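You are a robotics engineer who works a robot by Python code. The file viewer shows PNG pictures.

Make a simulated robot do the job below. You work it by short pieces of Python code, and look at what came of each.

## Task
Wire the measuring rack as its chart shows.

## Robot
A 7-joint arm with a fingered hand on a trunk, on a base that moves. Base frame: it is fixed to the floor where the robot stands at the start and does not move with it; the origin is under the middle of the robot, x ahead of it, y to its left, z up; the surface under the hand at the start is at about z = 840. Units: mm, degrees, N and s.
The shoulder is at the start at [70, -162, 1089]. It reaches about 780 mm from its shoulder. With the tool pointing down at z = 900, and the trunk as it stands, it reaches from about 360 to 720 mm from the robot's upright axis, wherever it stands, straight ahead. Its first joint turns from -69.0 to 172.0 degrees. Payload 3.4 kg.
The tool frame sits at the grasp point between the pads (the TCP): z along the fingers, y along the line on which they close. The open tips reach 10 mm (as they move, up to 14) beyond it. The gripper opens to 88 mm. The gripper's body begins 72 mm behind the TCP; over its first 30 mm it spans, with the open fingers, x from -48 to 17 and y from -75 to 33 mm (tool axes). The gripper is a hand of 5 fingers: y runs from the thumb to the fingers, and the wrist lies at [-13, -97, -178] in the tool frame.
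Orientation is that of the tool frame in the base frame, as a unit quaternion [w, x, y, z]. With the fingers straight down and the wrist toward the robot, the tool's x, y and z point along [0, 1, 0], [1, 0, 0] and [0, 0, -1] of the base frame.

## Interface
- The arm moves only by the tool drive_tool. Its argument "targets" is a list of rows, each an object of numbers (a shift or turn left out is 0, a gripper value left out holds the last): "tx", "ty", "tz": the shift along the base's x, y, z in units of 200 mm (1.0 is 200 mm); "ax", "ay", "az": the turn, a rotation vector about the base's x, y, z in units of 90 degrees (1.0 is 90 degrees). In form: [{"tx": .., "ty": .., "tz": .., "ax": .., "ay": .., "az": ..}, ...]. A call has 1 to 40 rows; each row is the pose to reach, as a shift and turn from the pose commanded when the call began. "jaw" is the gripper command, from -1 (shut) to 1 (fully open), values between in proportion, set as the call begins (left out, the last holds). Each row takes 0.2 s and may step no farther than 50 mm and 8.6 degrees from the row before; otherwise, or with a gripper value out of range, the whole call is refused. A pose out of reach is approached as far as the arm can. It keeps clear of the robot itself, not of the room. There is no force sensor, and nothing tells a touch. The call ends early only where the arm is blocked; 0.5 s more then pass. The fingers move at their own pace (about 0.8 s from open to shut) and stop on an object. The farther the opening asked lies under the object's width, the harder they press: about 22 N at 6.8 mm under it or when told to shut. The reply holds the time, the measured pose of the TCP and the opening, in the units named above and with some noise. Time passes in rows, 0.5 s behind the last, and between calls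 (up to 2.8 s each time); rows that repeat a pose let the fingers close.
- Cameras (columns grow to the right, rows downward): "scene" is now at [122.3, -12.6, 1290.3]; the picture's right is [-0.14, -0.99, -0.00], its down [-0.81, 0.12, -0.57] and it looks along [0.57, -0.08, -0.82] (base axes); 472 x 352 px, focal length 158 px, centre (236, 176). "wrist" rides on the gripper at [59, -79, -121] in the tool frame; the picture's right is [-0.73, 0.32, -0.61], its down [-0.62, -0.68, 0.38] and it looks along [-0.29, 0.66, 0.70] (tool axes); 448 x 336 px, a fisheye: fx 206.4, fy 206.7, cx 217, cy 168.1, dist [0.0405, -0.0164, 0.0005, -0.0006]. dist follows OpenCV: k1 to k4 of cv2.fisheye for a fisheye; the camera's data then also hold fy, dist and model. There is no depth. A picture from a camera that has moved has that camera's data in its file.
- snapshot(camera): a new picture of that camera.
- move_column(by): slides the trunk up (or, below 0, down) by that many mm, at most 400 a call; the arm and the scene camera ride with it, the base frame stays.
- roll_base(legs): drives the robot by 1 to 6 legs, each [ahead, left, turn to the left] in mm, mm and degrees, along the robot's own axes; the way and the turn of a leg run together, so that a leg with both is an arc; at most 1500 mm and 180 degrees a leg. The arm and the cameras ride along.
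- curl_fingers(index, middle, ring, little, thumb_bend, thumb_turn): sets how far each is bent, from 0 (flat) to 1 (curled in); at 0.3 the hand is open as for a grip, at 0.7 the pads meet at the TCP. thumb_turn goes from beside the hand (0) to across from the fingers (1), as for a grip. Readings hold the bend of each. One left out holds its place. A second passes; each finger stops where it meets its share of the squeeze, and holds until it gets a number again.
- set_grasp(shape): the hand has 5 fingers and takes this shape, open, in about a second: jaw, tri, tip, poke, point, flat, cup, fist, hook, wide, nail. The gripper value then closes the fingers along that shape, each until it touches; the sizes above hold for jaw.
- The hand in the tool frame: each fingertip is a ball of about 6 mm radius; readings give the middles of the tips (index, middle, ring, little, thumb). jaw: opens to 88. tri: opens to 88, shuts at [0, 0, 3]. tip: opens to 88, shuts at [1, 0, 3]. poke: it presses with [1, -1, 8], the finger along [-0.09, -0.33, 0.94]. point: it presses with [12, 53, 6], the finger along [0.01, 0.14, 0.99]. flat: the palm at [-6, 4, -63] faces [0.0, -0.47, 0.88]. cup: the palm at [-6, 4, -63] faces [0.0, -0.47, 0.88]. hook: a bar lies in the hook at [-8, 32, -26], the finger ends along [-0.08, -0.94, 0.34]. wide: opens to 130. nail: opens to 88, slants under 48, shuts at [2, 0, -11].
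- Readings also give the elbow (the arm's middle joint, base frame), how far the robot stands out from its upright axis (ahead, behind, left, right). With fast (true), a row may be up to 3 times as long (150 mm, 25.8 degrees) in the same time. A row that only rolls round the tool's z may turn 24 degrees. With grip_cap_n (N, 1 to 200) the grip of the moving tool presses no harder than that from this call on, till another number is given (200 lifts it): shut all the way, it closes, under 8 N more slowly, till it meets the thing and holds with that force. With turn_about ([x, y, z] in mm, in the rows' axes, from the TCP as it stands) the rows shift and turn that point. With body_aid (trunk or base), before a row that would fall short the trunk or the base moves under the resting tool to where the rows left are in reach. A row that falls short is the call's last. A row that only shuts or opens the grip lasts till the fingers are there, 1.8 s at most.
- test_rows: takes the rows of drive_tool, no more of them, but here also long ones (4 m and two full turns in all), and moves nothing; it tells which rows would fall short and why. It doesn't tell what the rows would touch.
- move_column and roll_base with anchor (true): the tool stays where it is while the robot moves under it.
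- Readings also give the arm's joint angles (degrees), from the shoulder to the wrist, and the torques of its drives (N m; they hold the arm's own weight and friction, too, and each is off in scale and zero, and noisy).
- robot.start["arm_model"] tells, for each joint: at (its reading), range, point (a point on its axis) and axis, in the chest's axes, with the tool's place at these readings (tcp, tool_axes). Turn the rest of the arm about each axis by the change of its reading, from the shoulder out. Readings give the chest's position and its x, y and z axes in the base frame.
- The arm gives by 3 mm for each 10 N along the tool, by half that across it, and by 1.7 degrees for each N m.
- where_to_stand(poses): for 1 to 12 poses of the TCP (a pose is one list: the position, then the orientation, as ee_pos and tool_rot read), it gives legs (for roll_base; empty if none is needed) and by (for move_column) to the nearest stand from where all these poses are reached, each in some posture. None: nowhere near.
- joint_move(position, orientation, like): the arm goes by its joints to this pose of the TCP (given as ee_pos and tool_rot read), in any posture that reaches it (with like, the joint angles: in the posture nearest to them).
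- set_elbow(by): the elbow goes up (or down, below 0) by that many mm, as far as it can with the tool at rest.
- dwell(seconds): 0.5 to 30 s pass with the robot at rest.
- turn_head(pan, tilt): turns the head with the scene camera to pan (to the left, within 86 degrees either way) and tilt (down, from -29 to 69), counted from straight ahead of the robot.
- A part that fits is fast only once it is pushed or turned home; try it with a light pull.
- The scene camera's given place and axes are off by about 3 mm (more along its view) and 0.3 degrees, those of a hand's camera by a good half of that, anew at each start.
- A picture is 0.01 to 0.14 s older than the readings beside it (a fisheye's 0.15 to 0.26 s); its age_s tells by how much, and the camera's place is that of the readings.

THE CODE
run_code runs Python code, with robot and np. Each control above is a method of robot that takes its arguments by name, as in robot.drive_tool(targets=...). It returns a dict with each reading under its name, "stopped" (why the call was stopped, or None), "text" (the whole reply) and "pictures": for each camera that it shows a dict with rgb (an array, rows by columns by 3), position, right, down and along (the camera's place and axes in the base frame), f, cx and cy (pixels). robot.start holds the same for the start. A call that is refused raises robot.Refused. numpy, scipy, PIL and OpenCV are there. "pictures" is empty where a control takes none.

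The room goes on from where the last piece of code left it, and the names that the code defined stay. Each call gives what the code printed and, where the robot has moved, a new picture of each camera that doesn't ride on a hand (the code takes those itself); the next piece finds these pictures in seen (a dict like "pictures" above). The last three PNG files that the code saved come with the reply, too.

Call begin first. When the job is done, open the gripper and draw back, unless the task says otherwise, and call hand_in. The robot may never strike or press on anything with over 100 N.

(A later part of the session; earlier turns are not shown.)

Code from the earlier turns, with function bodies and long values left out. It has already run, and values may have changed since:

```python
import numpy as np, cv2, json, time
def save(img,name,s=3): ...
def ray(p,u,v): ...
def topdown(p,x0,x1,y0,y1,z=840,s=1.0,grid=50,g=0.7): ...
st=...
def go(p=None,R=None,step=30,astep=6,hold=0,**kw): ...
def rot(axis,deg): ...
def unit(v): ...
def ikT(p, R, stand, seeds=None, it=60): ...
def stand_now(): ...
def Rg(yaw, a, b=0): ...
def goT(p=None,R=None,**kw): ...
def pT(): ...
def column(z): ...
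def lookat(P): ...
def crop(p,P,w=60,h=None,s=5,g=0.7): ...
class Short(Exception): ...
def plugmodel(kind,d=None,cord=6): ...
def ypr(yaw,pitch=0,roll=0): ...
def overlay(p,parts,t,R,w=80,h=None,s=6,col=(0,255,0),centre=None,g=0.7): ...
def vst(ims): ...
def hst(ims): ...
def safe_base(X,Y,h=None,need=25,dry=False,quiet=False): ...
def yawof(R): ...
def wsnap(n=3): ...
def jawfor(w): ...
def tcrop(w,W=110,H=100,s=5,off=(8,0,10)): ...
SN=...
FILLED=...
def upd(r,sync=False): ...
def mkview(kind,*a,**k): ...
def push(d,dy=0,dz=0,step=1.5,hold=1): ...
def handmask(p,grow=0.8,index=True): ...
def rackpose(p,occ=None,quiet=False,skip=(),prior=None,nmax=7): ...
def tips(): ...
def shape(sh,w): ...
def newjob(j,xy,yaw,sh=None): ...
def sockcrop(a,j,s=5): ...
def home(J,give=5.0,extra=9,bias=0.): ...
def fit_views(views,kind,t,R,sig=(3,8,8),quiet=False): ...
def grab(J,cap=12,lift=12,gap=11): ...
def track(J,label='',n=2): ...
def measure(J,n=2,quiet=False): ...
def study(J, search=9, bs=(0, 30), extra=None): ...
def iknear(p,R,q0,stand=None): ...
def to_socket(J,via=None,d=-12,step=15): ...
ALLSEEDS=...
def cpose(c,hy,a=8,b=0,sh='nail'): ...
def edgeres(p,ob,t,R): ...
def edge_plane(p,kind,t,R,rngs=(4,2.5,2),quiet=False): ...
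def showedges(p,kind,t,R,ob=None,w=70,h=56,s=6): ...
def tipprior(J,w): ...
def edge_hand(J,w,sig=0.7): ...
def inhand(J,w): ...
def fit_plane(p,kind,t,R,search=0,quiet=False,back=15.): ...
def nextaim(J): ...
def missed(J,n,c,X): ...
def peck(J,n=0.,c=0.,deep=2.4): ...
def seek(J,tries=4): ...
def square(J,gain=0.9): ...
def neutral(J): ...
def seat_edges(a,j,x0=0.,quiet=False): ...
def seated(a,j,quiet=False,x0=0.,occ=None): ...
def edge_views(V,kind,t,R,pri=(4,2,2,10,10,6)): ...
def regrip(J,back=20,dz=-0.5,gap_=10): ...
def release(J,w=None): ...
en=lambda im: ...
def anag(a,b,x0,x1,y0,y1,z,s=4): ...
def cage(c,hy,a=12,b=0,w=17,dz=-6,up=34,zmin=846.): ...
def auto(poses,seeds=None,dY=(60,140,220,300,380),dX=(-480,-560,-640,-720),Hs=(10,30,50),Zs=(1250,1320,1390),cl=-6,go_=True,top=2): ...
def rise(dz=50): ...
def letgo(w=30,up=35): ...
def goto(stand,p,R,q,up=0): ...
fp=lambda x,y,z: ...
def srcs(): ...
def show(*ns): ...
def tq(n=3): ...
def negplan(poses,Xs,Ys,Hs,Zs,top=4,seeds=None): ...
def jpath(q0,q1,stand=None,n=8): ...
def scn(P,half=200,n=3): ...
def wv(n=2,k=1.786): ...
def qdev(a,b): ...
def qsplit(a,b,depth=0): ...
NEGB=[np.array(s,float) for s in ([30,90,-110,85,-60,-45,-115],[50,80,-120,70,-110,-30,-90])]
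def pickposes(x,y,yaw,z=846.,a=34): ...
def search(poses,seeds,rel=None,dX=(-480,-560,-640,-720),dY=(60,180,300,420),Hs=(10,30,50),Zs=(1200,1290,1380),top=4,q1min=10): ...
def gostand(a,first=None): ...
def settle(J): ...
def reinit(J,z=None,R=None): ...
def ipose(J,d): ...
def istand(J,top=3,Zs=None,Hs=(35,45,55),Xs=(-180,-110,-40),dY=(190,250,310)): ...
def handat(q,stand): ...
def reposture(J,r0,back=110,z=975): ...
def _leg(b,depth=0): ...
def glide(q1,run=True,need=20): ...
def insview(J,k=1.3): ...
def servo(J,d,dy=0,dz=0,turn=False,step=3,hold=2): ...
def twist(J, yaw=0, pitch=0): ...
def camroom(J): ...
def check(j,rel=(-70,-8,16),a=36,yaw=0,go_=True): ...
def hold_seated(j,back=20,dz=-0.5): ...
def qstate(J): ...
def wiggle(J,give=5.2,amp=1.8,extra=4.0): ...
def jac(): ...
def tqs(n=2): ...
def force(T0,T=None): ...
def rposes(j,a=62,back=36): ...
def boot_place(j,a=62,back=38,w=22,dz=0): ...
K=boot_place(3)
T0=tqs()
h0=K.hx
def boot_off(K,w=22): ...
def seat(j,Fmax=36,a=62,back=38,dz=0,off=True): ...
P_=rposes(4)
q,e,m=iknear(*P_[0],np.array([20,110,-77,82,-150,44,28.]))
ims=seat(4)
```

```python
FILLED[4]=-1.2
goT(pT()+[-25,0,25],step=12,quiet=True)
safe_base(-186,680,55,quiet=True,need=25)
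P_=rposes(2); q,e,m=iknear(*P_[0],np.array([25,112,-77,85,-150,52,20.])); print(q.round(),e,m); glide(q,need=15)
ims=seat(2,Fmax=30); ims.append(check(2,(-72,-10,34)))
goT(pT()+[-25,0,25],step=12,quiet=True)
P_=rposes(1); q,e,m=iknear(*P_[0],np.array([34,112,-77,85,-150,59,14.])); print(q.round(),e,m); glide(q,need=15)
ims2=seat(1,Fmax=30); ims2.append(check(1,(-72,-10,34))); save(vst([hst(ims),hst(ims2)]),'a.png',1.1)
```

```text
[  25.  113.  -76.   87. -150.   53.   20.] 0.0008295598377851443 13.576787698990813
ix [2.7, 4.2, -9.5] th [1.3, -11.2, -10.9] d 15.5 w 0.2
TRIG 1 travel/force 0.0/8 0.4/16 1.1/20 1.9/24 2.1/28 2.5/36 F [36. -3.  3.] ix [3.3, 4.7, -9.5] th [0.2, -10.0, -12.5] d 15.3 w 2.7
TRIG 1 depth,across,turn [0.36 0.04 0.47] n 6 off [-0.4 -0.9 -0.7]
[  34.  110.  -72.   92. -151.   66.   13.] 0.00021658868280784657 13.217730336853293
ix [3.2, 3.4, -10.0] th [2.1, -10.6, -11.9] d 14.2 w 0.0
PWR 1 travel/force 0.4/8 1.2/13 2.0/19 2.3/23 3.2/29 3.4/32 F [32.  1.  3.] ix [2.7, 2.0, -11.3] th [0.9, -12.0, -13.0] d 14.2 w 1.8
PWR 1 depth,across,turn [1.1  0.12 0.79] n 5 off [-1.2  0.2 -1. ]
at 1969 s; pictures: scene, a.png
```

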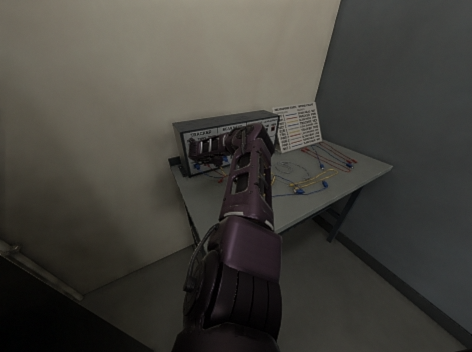

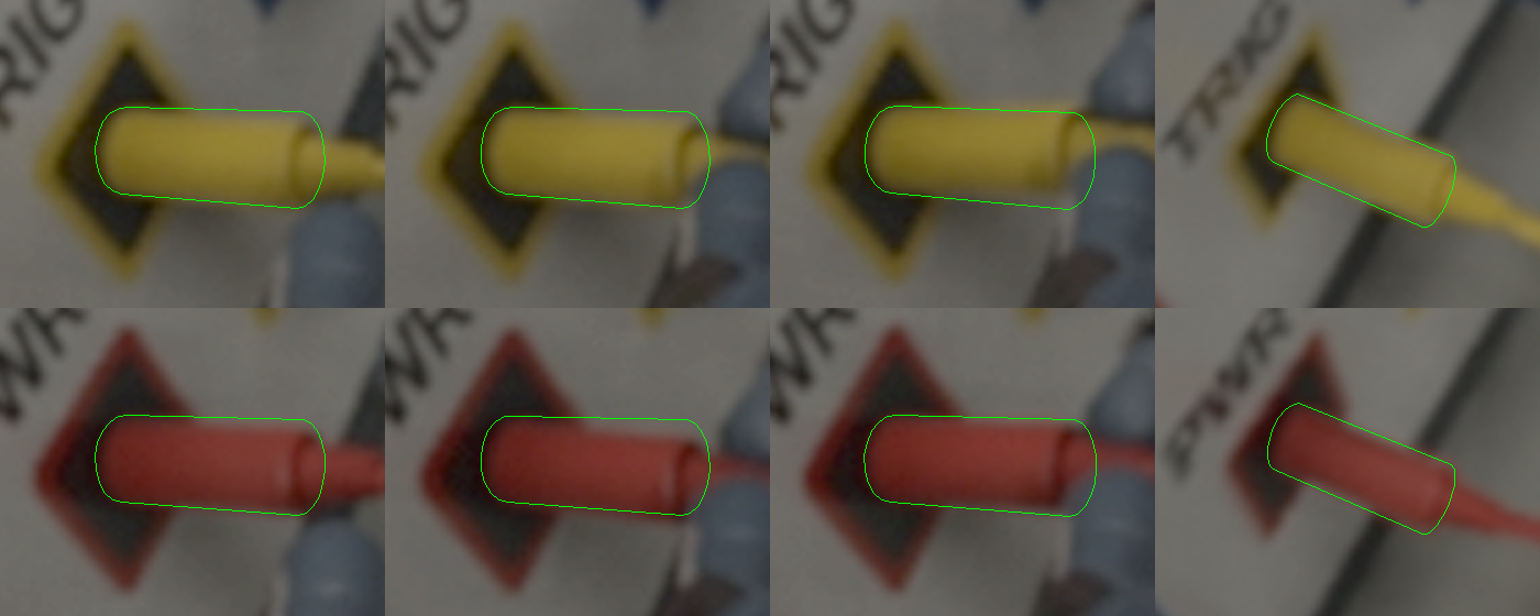

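```python
goT(pT()+[-60,0,40],step=15,quiet=True); column(1250)
p,R=np.array([300,130,1010.]),Rg(-35,20)
q,e,m=ikT(p,R,(-120,600,20,1250),[np.array([30,95,-80,85,-115,55,0.])])[:3]; print(q.round(),e,m)
goto((-120,600,20,1250),p,R,q)
save(wv(3),'a.png',1); save(topdown(st.w,140,660,-200,420,z=846,s=1.6,grid=50),'b.png',1)
```

```text
t 1972.3 posT [ 508.3  435.  1122.5] err [0. 0. 0.] rerr [0. 0. 0.] q [  32  121  -64   97 -119   68  -21] elb [ 177  431 1372] w 23.2 chz 1249.4
[ -17.  124.  -40.  109. -104.   58.   -1.] 3.1977504726229617e-13 23.15796257002188
stand [-123.  595.   20. 1249.] tcp [ 296.  124. 1012.] q [ -16.  124.  -41.  110. -105.   59.   -1.]
at 1980 s; pictures: scene, a.png, b.png
```

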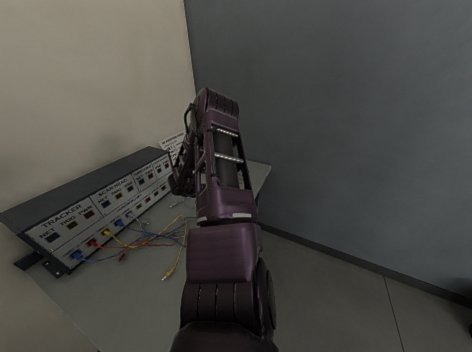

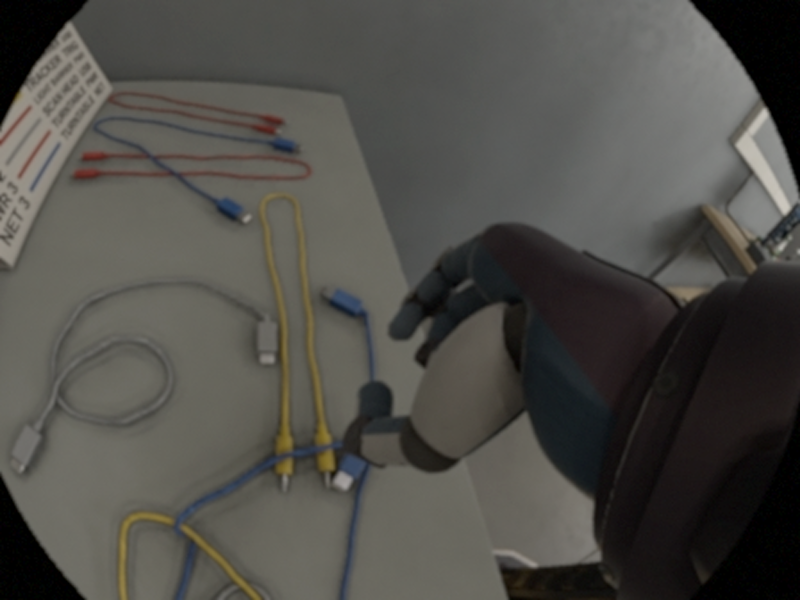

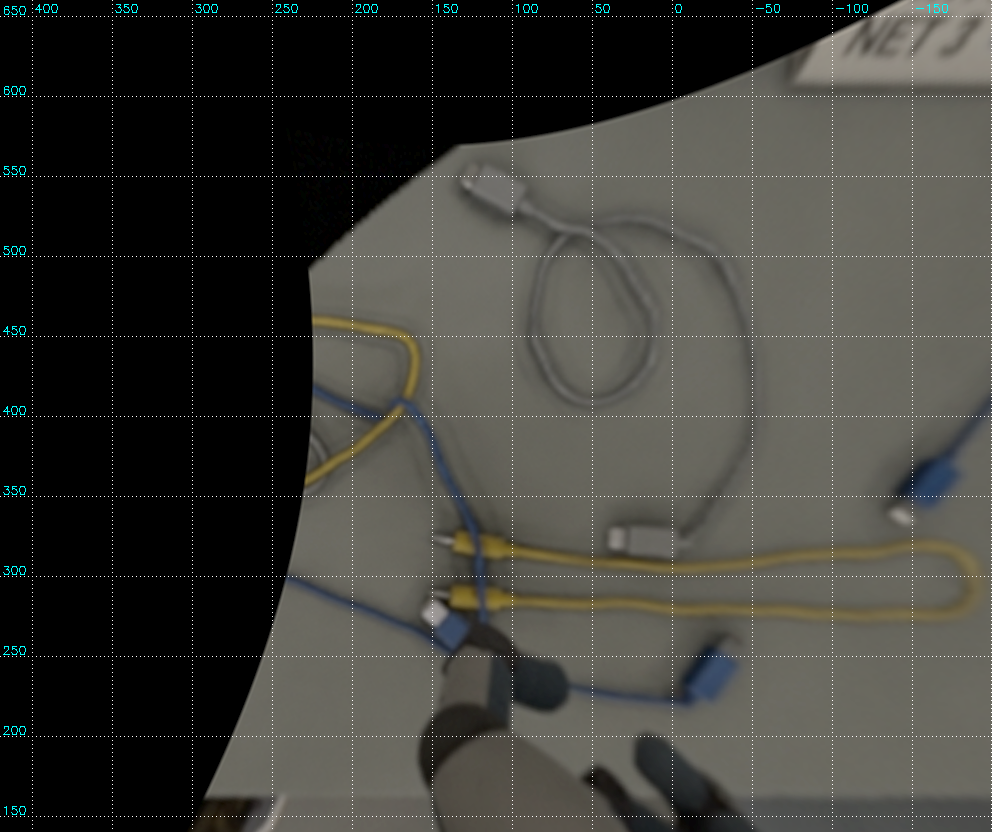

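```python
open('lib61.py','w').write('''
def viewcost(V,kind,t,R):
    parts=plugmodel(kind); return float(np.sqrt(np.mean(np.concatenate([mkview(kind,a,parts,t,R,margin=4,occ=handmask(a,1.5),sig=1.05).res(parts,t,R).ravel() for a in V])**2)))
def tryside(J):
    t,R=fit_views(J.V,J.kind,np.r_[J.t[:2],max(J.t[2],848)],ypr(yawof(J.R),0,90)); J.side=(t,R)
    print('cost flat %.2f side %.2f'%(viewcost(J.V,J.kind,J.t,J.R),viewcost(J.V,J.kind,t,R)))
    return hst([overlay(a,plugmodel(J.kind),t,R,84,72,4) for a in J.V])
''')
exec(open('lib61.py').read())
r=search(pickposes(252,-30,-35),[ALLSEEDS[0]],dX=(-340,-400,-460),dY=(520,600),Hs=(0,12,24),Zs=(1180,1240),top=2)
gostand(r[0]); shape('nail',30)
J=newjob(10,(252,-30),-35,'nail'); J.hy=None
im=study(J,9); im2=tryside(J); save(vst([im,im2]),'a.png',1)
```

```text
16.9 42 (-238, 583, 24, 1180) [ 41 107 -99  72 -80  25 -42] [  17  104  -68   78 -121   55  -12]
16.2 42 (-178, 503, 24, 1240) [  50  109 -115   97 -137   25   17] [  28  104  -85  102 -137   65   13]
stand [-238.  578.   24. 1179.] tcp [213. -15. 949.] q [ 43. 116. -89.  78. -82.  37. -45.]
views [251.6 -30.1 846.7] [-36.6   0.8  -7.5] pinch z 846.4
views [251.2 -29.8 847.1] [-37.1  -0.   81.5] pinch z 847.1
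cost flat 2.47 side 3.57
at 1990 s; pictures: scene, a.png
```

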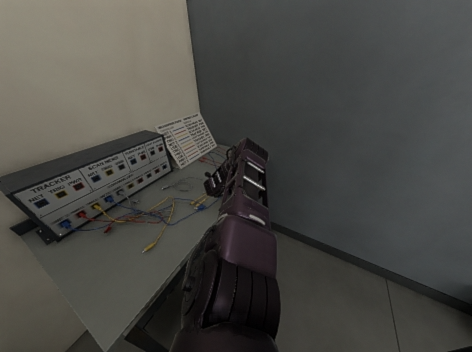

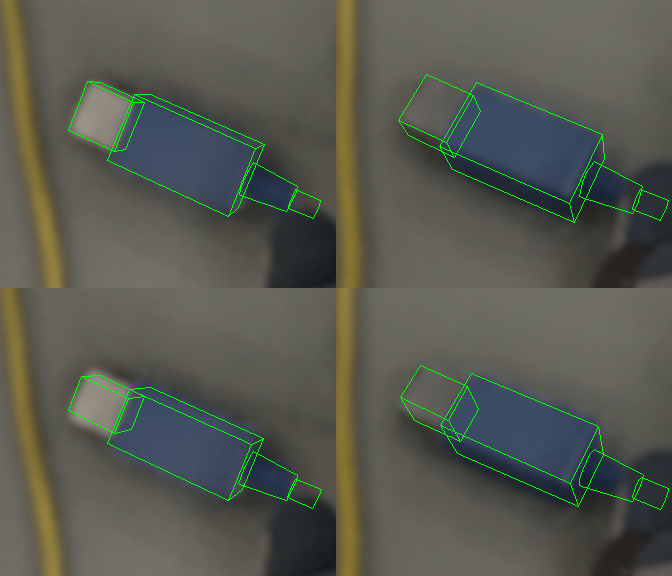

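```python
settle(J); J.back=20; ims=grab(J,cap=12,lift=12)
goT(pT()+[0,20,90],step=12,hold=1,quiet=True,free=False); ims.append(track(J,'up'))
save(hst(ims),'a.png',1); save(wv(),'b.png',1)
r=istand(J,Xs=(-240,-170,-100),dY=(120,201),Hs=(20,35,50),Zs=(1310,1370,1430))
```

```text
fit net [251.9 -30.3 846.5] [-36.5   0.    0. ] rms 2.2
off [ 1.2  0.3 -0.3] shut ix [3.2, 11.3, -10.6] th [1.8, -14.5, -11.9] d 25.9 w 13.3
fit net [247.1 -33.8 846.5] [-44.1   0.    0. ] rms 4.7
pinch in plug [-20.2   1.1   0.5] in-hand a 34.3
lift trk [-0.1 -0.5 -0.9] dp [-0.2  0.8  0.5  0.8  0.2] rms 5 ix [3.2, 11.3, -10.6] th [1.8, -14.5, -11.9] d 25.9 w 12.9
up trk [ 0.4 -0.4 -0.5] dp [ 0.2  0.8  0.7 -0.6 -1.7] rms 5 ix [3.2, 11.3, -10.6] th [3.4, -14.4, -10.8] d 25.7 w 12.8
15.5 45 (-170, 705, 50, 1310) [  44   95  -85   92 -144   66   -6] [  51   77  -80   52 -136   54  -33]
13.8 45 (-170, 705, 50, 1370) [  43   87  -92   83 -148   60    1] [  50   67  -92   36 -130   44  -30]
10.6 45 (-100, 705, 20, 1430) [  68   48 -119   80 -152   70    5] [  64   30 -115   33 -136   48  -19]
at 1999 s; pictures: scene, a.png, b.png
```

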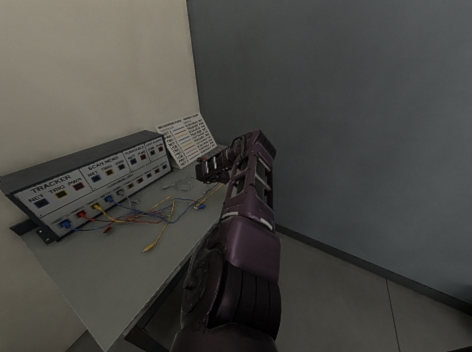

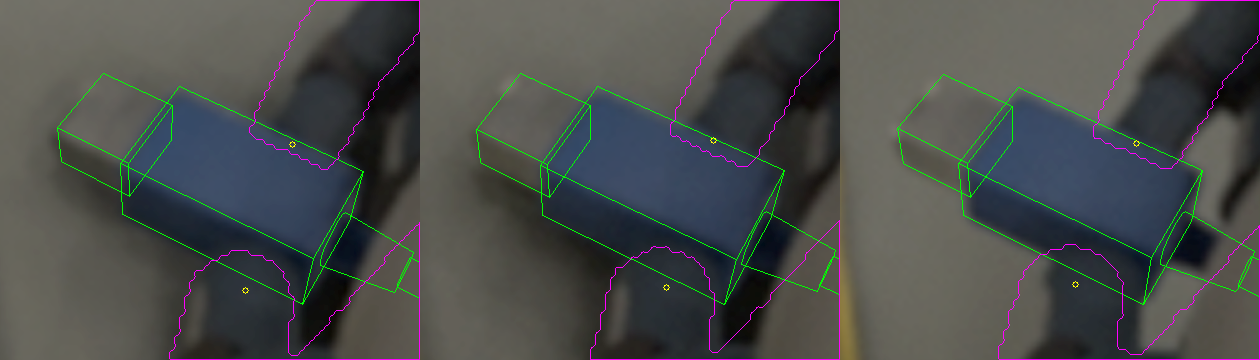

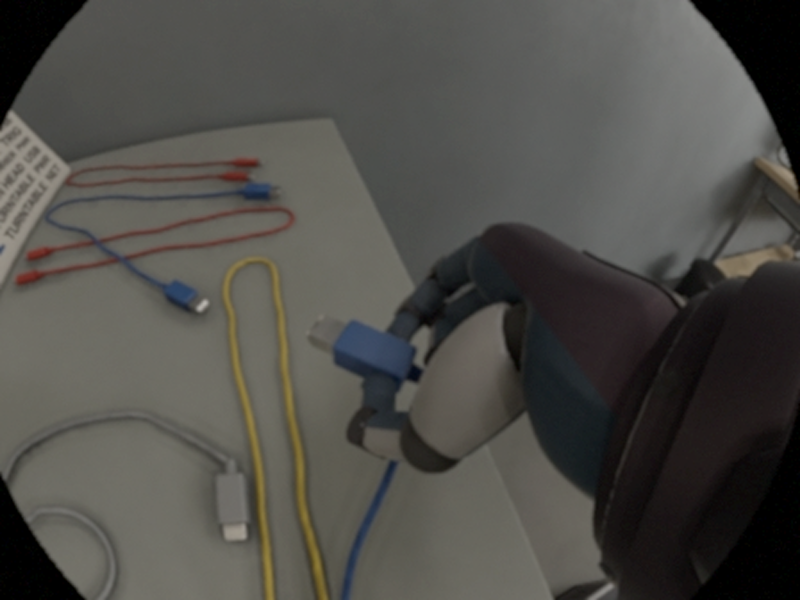

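```python
open('lib62.py','w').write('''
def bring(J,r0,zmin=None):
    import io,contextlib
    S=r0[2]; zmin=zmin or (1040 if J.j>=10 else 975)
    with contextlib.redirect_stdout(io.StringIO()):
        s=stand_now(); hz=pT()[2]
        if hz<zmin: column(min(max(s[3]+zmin-hz,min(S[3],s[3]+160)),1445))
        if pT()[2]<zmin-3: rise(zmin-pT()[2])
        h=handat(st.q,list(S[:3])+[stand_now()[3]])
    if h[0]>540: goT(pT()-rot([0,0,1],stand_now()[2]-S[2]+1e-9)@[h[0]-530,0,0],step=15,quiet=True)
    safe_base(*S[:3],quiet=True,need=25); im=track(J,'carry'); print('hand',pT().round(),st.q.round())
    s=stand_now(); p,R=ipose(J,-110); p[2]=max(p[2],975); q1,e,m=iknear(p,R,r0[3][0],np.r_[s[:3],S[3]])
    if e>1.5: raise Short('no ik')
    if S[3]>s[3]: upd(robot.move_column(by=float(S[3]-s[3])),True); glide(q1)
    else: glide(q1); upd(robot.move_column(by=float(S[3]-st.last['chest position'][2])),True)
    track(J,'posture'); print(st.q.round(),pT().round())
''')
exec(open('lib62.py').read())
bring(J,r[0]); lookat((560,400,900)); im1=wv()
to_socket(J,d=-14); print(st.q.round(),'cam',J.a['position'].round()); save(im1,'a.png',1); save(insview(J,1.6),'b.png',1)
```

```text
carry trk [ 0.9 -0.7 -0.7] dp [ 0.8  0.9  0.4 -0.6 -1.8] rms 6 ix [3.2, 11.3, -10.6] th [3.4, -14.4, -10.8] d 25.7 w 12.3
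hand [ 511.  379. 1068.] [  39.  105.  -79.   86. -127.   66.  -12.]
posture trk [ 0.8 -0.2 -3.3] dp [ 0.4  1.2  1.7  0.9 -2.8] rms 8 ix [1.9, 10.5, -10.2] th [2.9, -15.4, -12.0] d 26.0 w 12.1
[  42.   97.  -84.   99. -146.   69.   -2.] [ 502.  505. 1006.]
  tip [-14.    0.3  -1.4] ang [-1.  0.  1.] trk [ 0.7 -0.4 -2.4] dp [ 0.3  1.3  1.5  0.5 -2.3] off [-0.3 -0.2 -0.8] n 4
[  45.   84.  -77.   69. -140.   60.  -20.] cam [ 564.  576. 1137.]
at 2010 s; pictures: scene, a.png, b.png
```

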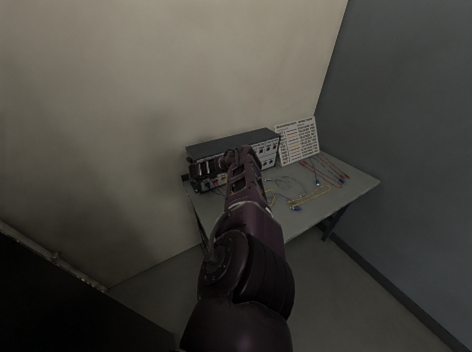

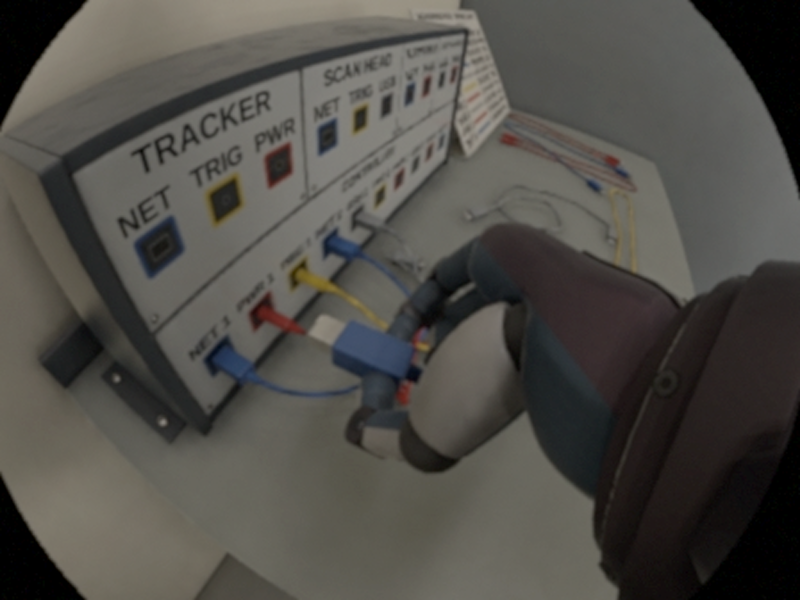

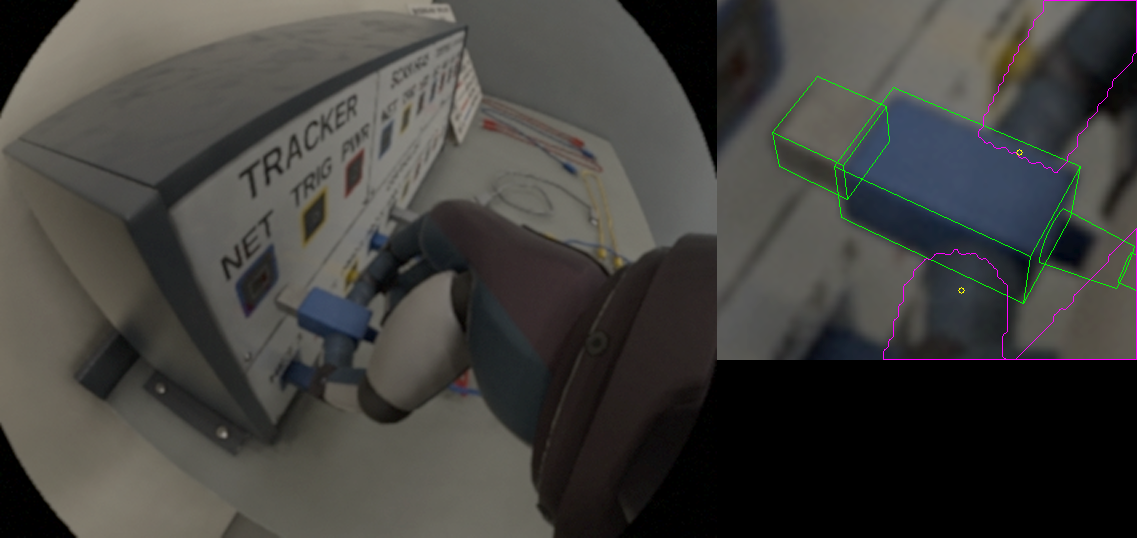

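```python
servo(J,-7,turn=True); measure(J); ok=seek(J,4); print(ok); save(insview(J,1.6),'a.png',1)
```

```text
tip [-7.6 -1.5 -0.8] ang [-1. -0.  0.] trk [ 0.8 -0.4 -1.9] dp [ 0.4  1.3  1.5 -0.2 -2.7] off [-0.9 -0.6 -1.8] n 4
peck 0.3 0.0 IN steps 8 X [1.1, 1.6, 2.2, 2.5, 3.2] n,c 1.2 -0.1 ang [ 2. -2. -3.] dp [-0.2  1.1  1.6  2.4 -4.7]
True
at 2016 s; pictures: scene, a.png
```

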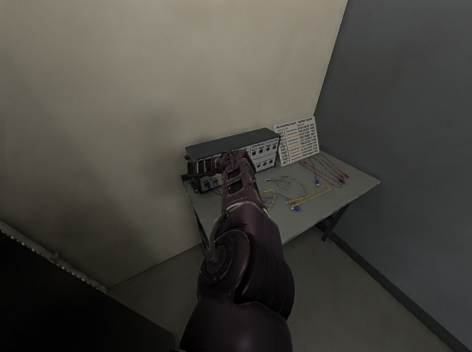

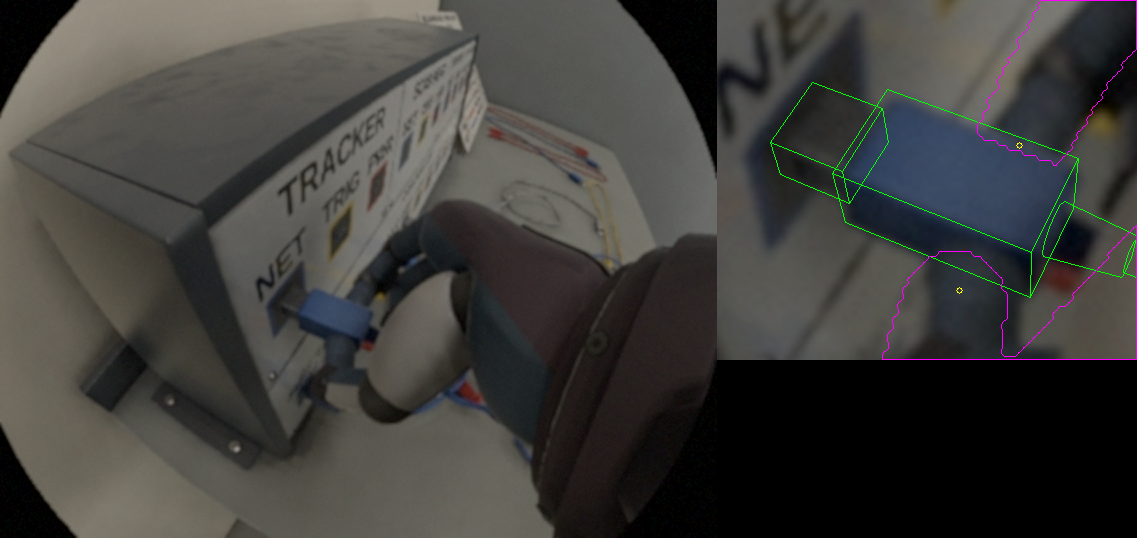

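```python
open('lib63.py','w').write('''
REF=dict(net=0.4,usb=-1.2,trig=0.4,pwr=1.2)
def pushin(J):
    J.offn=neutral(J); square(J); ims=home(J); ims+=wiggle(J,give=5.5,amp=1.3,extra=2.5)[2:]
    ims.append(release(J)); FILLED[J.j]=float(J.seat[0]); ims.append(check(J.j,(-72,-10,34))); return ims
''')
exec(open('lib63.py').read())
ims=pushin(J); save(hst(ims),'a.png',1.1); save(wv(),'b.png',1)
```

```text
pinch off axis [-1.7  0.3] move [ 1.2 -1.1]
  tip [ 4.2 -0.1 -1. ] ang [ 1. -1. -2.] trk [-0.1 -0.  -5. ] dp [-0.5  1.1  1.7  1.5 -3.9] off [-1.9 -2.8 -0.1] n 3
   push handX 620.6 give 3.5 off [-4.6 -3.3 -0.4] tq45 [-1.17, -2.11] camX 586 w 11.7
   push handX 621.3 give 4.8 off [-5.9 -3.1  0. ] tq45 [-1.61, -2.28] camX 587 w 11.7
   push handX 624.0 give 4.1 off [-5.1 -3.4 -0.2] tq45 [-1.5, -1.93] camX 590 w 11.7
   push handX 625.8 give 4.2 off [-5.4 -3.1 -0.3] tq45 [-1.75, -2.04] camX 591 w 11.7
   push handX 627.9 give 4.1 off [-5.3 -2.9  0.9] tq45 [-1.95, -2.41] camX 593 w 11.8
   push handX 629.7 give 4.4 off [-5.6 -2.7  0.8] tq45 [-2.0, -2.78] camX 595 w 11.9
   push handX 630.7 give 5.4 off [-6.7 -2.8  0.8] tq45 [-2.25, -2.66] camX 596 w 11.7
advanced 13.2 of 8.6
wiggle (handX,give) [(630.7, 5.4), (630.7, 5.4), (631.1, 5.2), (631.0, 5.5), (631.4, 5.1), (631.4, 5.6), (631.4, 5.5)] ix [2.6, 10.5, -11.2] th [0.9, -15.2, -10.9] d 25.8 w 11.5
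seated TR NET depth,across,turn [-0.37 -0.46 -1.56]
TR NET depth,across,turn [-0.48 -0.83 -2.27] n 2 off [-1.4 -0.8 -1.2]
at 2034 s; pictures: scene, a.png, b.png
```

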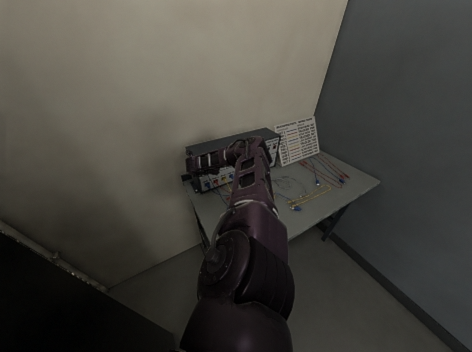

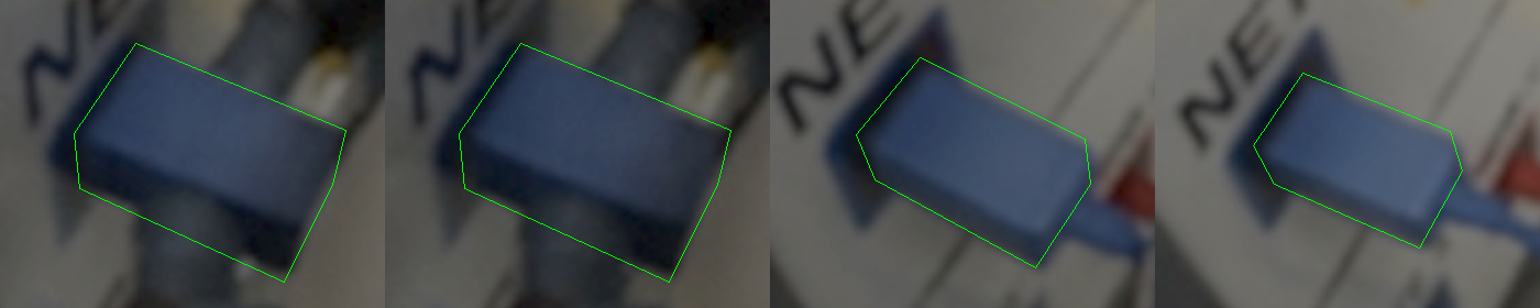

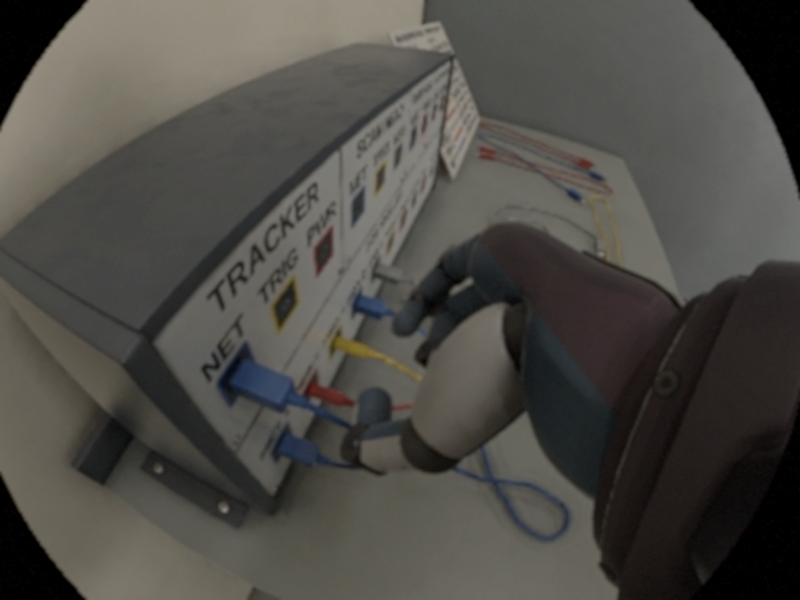

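```python
goT(pT()+[-60,10,20],step=15,quiet=True)
goT(np.array([420,470,1010.]),Rg(5,25),step=20,hold=2,quiet=True)
im=wv(3); save(im,'a.png',1); save(topdown(st.w,260,660,200,600,z=848,s=2.2,grid=20),'b.png',1); print(st.q.round())
```

```text
[  39.  107.  -86.  113. -137.   70.   -4.]
at 2038 s; pictures: scene, a.png, b.png
```

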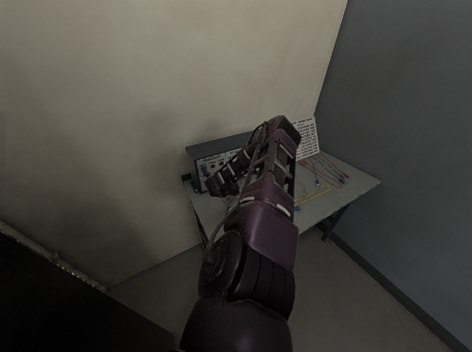

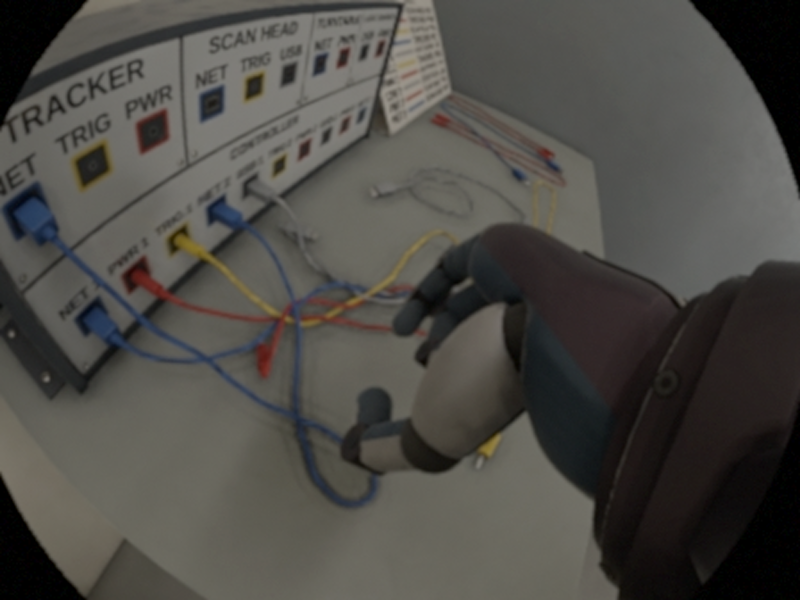

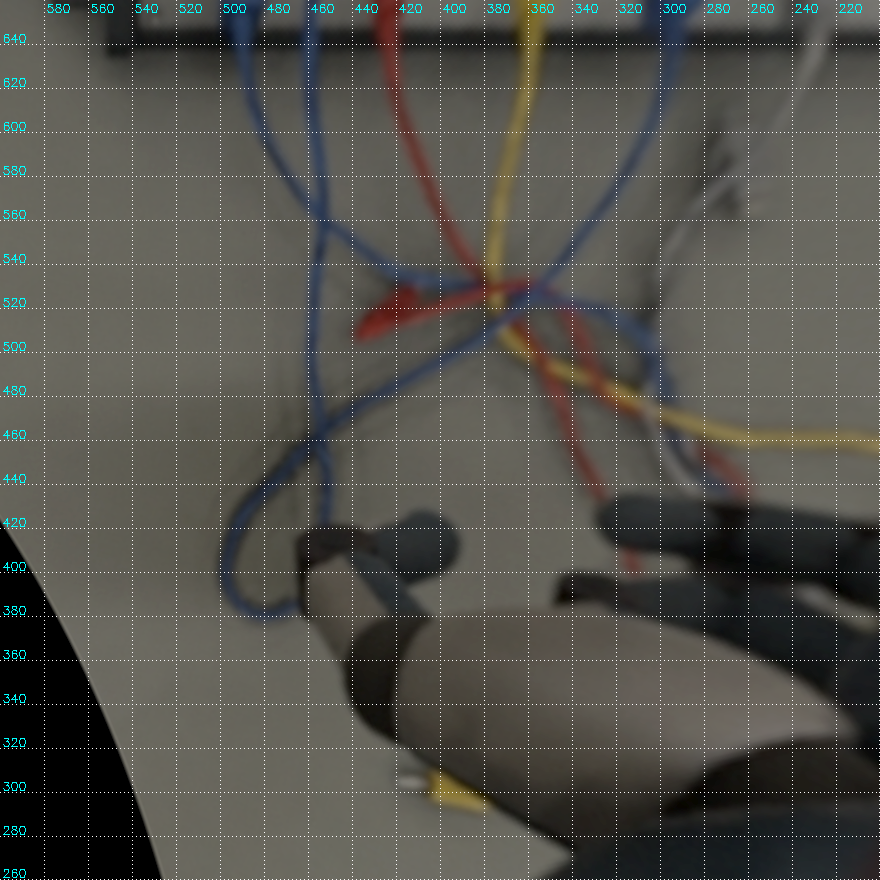

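```python
column(1230)
goT(np.array([450,410,915.]),Rg(0,30),step=18,hold=3,quiet=True); im1=wv(4,2.4); A1=rackpose(st.w,quiet=True)
goT(np.array([440,390,925.]),Rg(15,24,35),step=18,hold=3,quiet=True); im2=wv(4,2.4); A2=rackpose(st.w,quiet=True)
save(im1,'a.png',1); save(im2,'b.png',1); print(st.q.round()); show('tri3')
```

```text
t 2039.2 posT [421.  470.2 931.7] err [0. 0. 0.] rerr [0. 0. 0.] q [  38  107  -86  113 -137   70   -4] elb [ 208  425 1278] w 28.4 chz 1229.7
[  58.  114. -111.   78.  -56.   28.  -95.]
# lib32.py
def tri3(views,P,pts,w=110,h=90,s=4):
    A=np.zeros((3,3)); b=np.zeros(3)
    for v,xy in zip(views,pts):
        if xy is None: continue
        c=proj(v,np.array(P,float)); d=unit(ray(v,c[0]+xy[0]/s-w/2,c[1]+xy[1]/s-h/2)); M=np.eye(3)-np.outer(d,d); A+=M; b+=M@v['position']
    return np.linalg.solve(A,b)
at 2043 s; pictures: scene, a.png, b.png
```

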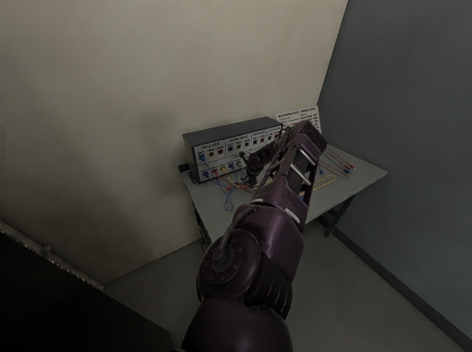

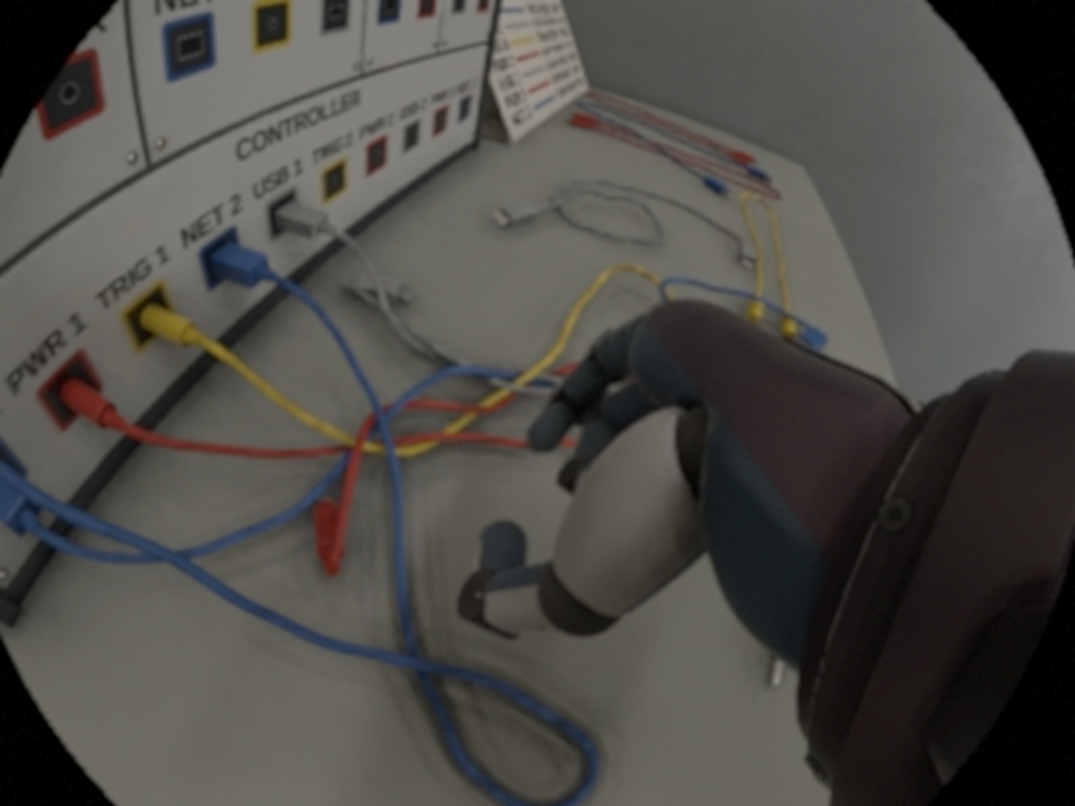

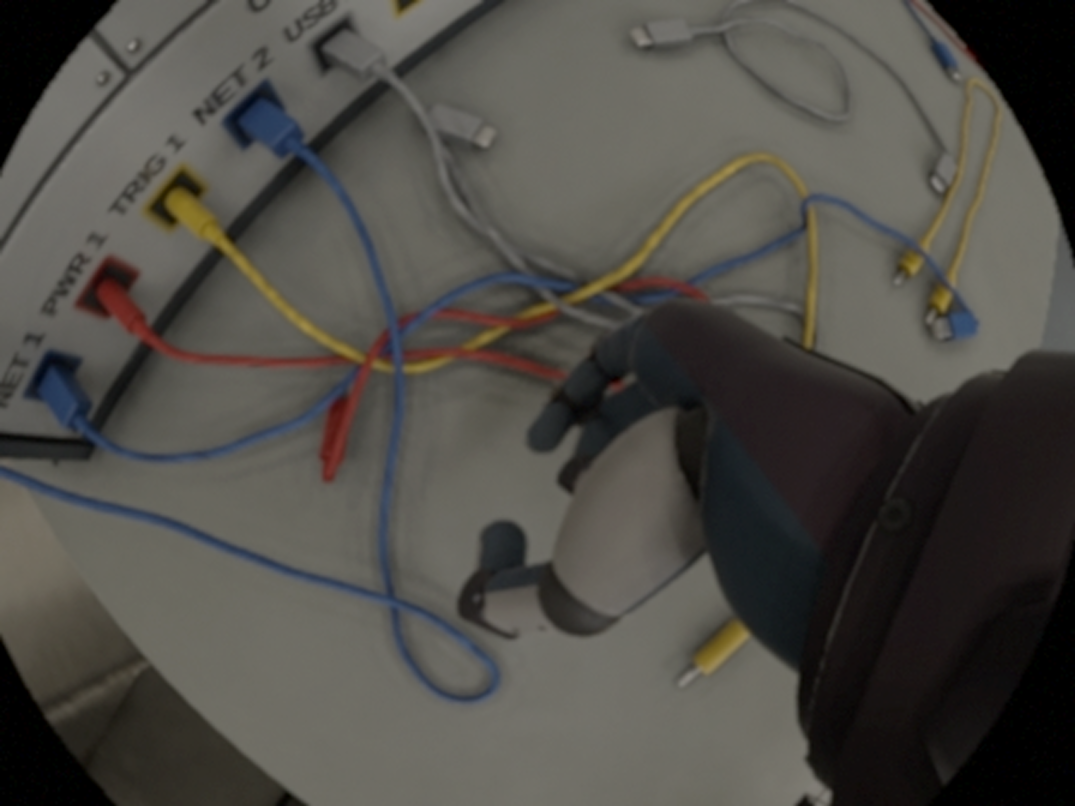

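```python
open('lib64.py','w').write('''
def triv(views,pts,k=2.4):
    A=np.zeros((3,3)); b=np.zeros(3); D=[]
    for v,xy in zip(views,pts):
        d=unit(ray(v,(xy[0]+.5)/k-.5,(xy[1]+.5)/k-.5)); M=np.eye(3)-np.outer(d,d); A+=M; b+=M@v['position']; D.append((M,v['position']))
    x=np.linalg.solve(A,b); return x.round(1),round(float(max(np.linalg.norm(M@(x-p)) for M,p in D)),1)
''')
exec(open('lib64.py').read())
for n,pts in dict(kink=[(333,568),(329,475)],shoulder=[(327,505),(341,403)],top=[(372,420),(385,340)],yx=[(497,407),(530,322)],bluex=[(412,662),(392,602)]).items(): print(n,triv([A1,A2],pts))
save(hst([crop(A1,(520,420,860),90,90,6) ,crop(A2,(520,420,860),90,90,6)]),'a.png',1)
```

```text
kink (array([504.3, 437. , 857.4]), 0.4)
shoulder (array([524.7, 409.3, 848.3]), 0.1)
top (array([519.4, 373. , 872.4]), 0.2)
yx (array([476.9, 322.1, 851.7]), 2.1)
bluex (array([451.6, 459. , 872.3]), 6.2)
at 2043 s; pictures: a.png
```

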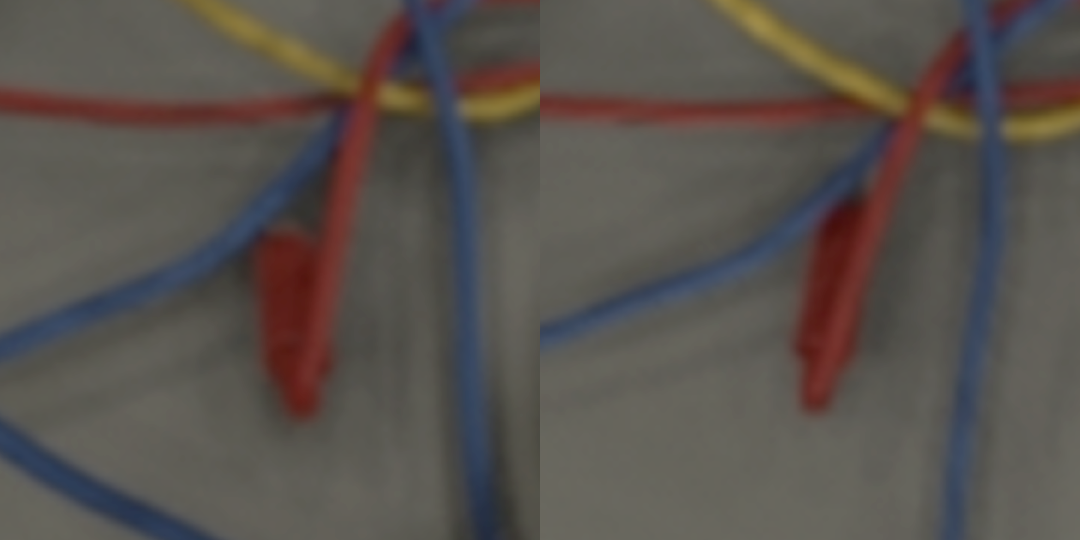

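```python
open('lib65.py','w').write('''
def tricurve(A1,A2,pts1,poly2,k=2.4):
    P=np.array(poly2,float); S=np.concatenate([np.linspace(a,b,12) for a,b in zip(P,P[1:])]); out=[]
    for p in pts1: out.append(min((triv([A1,A2],[p,s],k) for s in S),key=lambda r:r[1]))
    return out
''')
exec(open('lib65.py').read())
print('net2',tricurve(A1,A2,[(385,425),(395,470),(398,520),(400,580),(410,650)],[(375,265),(393,320),(400,400),(390,480),(384,550),(392,602),(405,660)]))
print('red',tricurve(A1,A2,[(352,470),(345,510),(340,540)],[(405,320),(380,345),(358,395),(342,440),(331,470)]))
print('trnet',tricurve(A1,A2,[(130,540),(250,603),(330,645)],[(0,470),(160,518),(290,572),(392,602),(460,635)]))
WR=[((512,403,865),112),((440,410,905),125),((330,490,900),135),((265,555,850),135),((245,485,848),120)]
r=search([cpose(c,hy,10) for c,hy in WR[:2]],NEGB,dX=(-520,-590,-660),dY=(-200,-80,40,160),Hs=(60,80,100),Zs=(1250,1330,1410),top=5)
```

```text
net2 [(array([512.8, 373. , 872.8]), 0.3), (array([499. , 388.7, 866.8]), 0.4), (array([489.8, 405.6, 857.9]), 0.1), (array([479.1, 426.4, 847.8]), 0.0), (array([463.8, 451. , 842.4]), 0.3)]
red [(array([544.7, 362.1, 798. ]), 0.0), (array([510.3, 413.9, 863.5]), 0.1), (array([503., 429., 870.]), 0.0)]
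trnet [(array([534.1, 478.9, 928.9]), 1.3), (array([504.8, 472.4, 907.1]), 0.7), (array([481.5, 469.4, 888.5]), 0.2)]
24.8 83 (-98, 566, 60, 1330) [   6   82  -99   59  -93  -36 -126] [  -2   93  -96   82  -90  -45 -147]
24.0 83 (-168, 566, 60, 1250) [   6   89  -88   52 -124  -33  -97] [  -1  103  -90   77 -109  -41 -124]
28.5 83 (-168, 446, 80, 1250) [   2   91 -111   62  -83  -43 -110] [  -5  102 -107   85  -82  -52 -131]
20.7 83 (-98, 566, 60, 1250) [  15   98 -103   77  -95  -33 -130] [   9  108 -104   95  -96  -42 -145]
24.9 83 (-168, 566, 60, 1250) [  -1   89  -82   52 -124  -33  -97] [  -7  103  -86   77 -107  -42 -124]
at 2043 s; pictures: none, as the robot has not moved
```

```python
goT(np.array([380,390,990.]),Rg(15,24,0),step=20,quiet=True)
a0=[a for a in r if a[2]==(-168,446,80,1250)][0]
p,R=cpose((400,400,985),108,10); q,e,m=iknear(p,R,a0[3][0],a0[2]); print(q.round(),e,m)
safe_base(-300,520,65,quiet=True,need=25); print(pT())
upd(robot.move_column(by=90),True); s=stand_now()
safe_base(-300,446,80,quiet=True,need=25); glide(q); safe_base(-168,446,80,quiet=True,need=25); column(1250)
shape('nail',15); p,R=cpose((505,405,905),108,10); goT(p,R,step=18,hold=2,quiet=True)
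save(wv(3,2.4),'a.png',1); A3=rackpose(st.w,quiet=True); print(A3['off'],st.q.round())
```

```text
[  16.  124. -116.  110.  -73.  -37. -141.] 0.0003384862913283898 22.61210950835786
[313.93 359.73 989.5 ]
t 2057.4 posT [402.5 397.1 974.4] err [0. 0. 0.] rerr [0. 0. 0.] q [  16  125 -116  111  -72  -38 -142] elb [ 258  383 1395] w 28.4 chz 1251.2
[-0.29  0.66 -1.23] [  18.  102. -117.   75.  -84.  -34. -116.]
at 2061 s; pictures: scene, a.png
```

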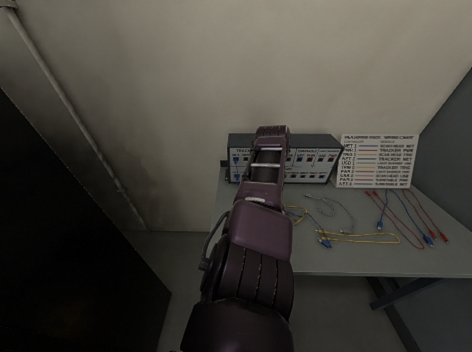

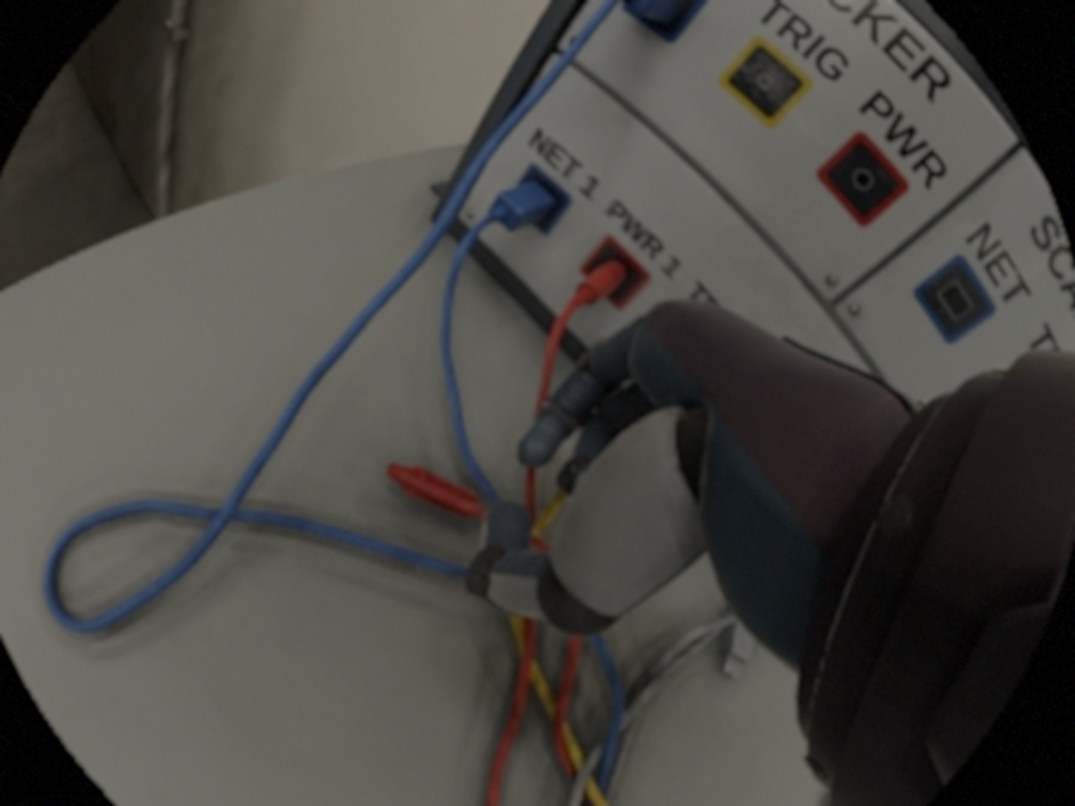

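```python
ims=cage((512.5,406,865),106,a=10,w=15,dz=-5.5,up=24)
goT(pT()+[-4,2,18],step=6,hold=2,quiet=True,free=False); ims.append(tcrop(wsnap(2),s=4)); print(tips())
save(hst(ims),'a.png',1); save(wv(2),'b.png',1)
```

```text
ix [2.9, 6.4, -10.7] th [2.2, -2.7, -11.8] d 9.2 w 0.9 [-0.6 -0.3 -1.7]
ix [2.9, 6.4, -10.7] th [2.2, -2.7, -11.8] d 9.2 w 0.8
at 2069 s; pictures: scene, a.png, b.png
```

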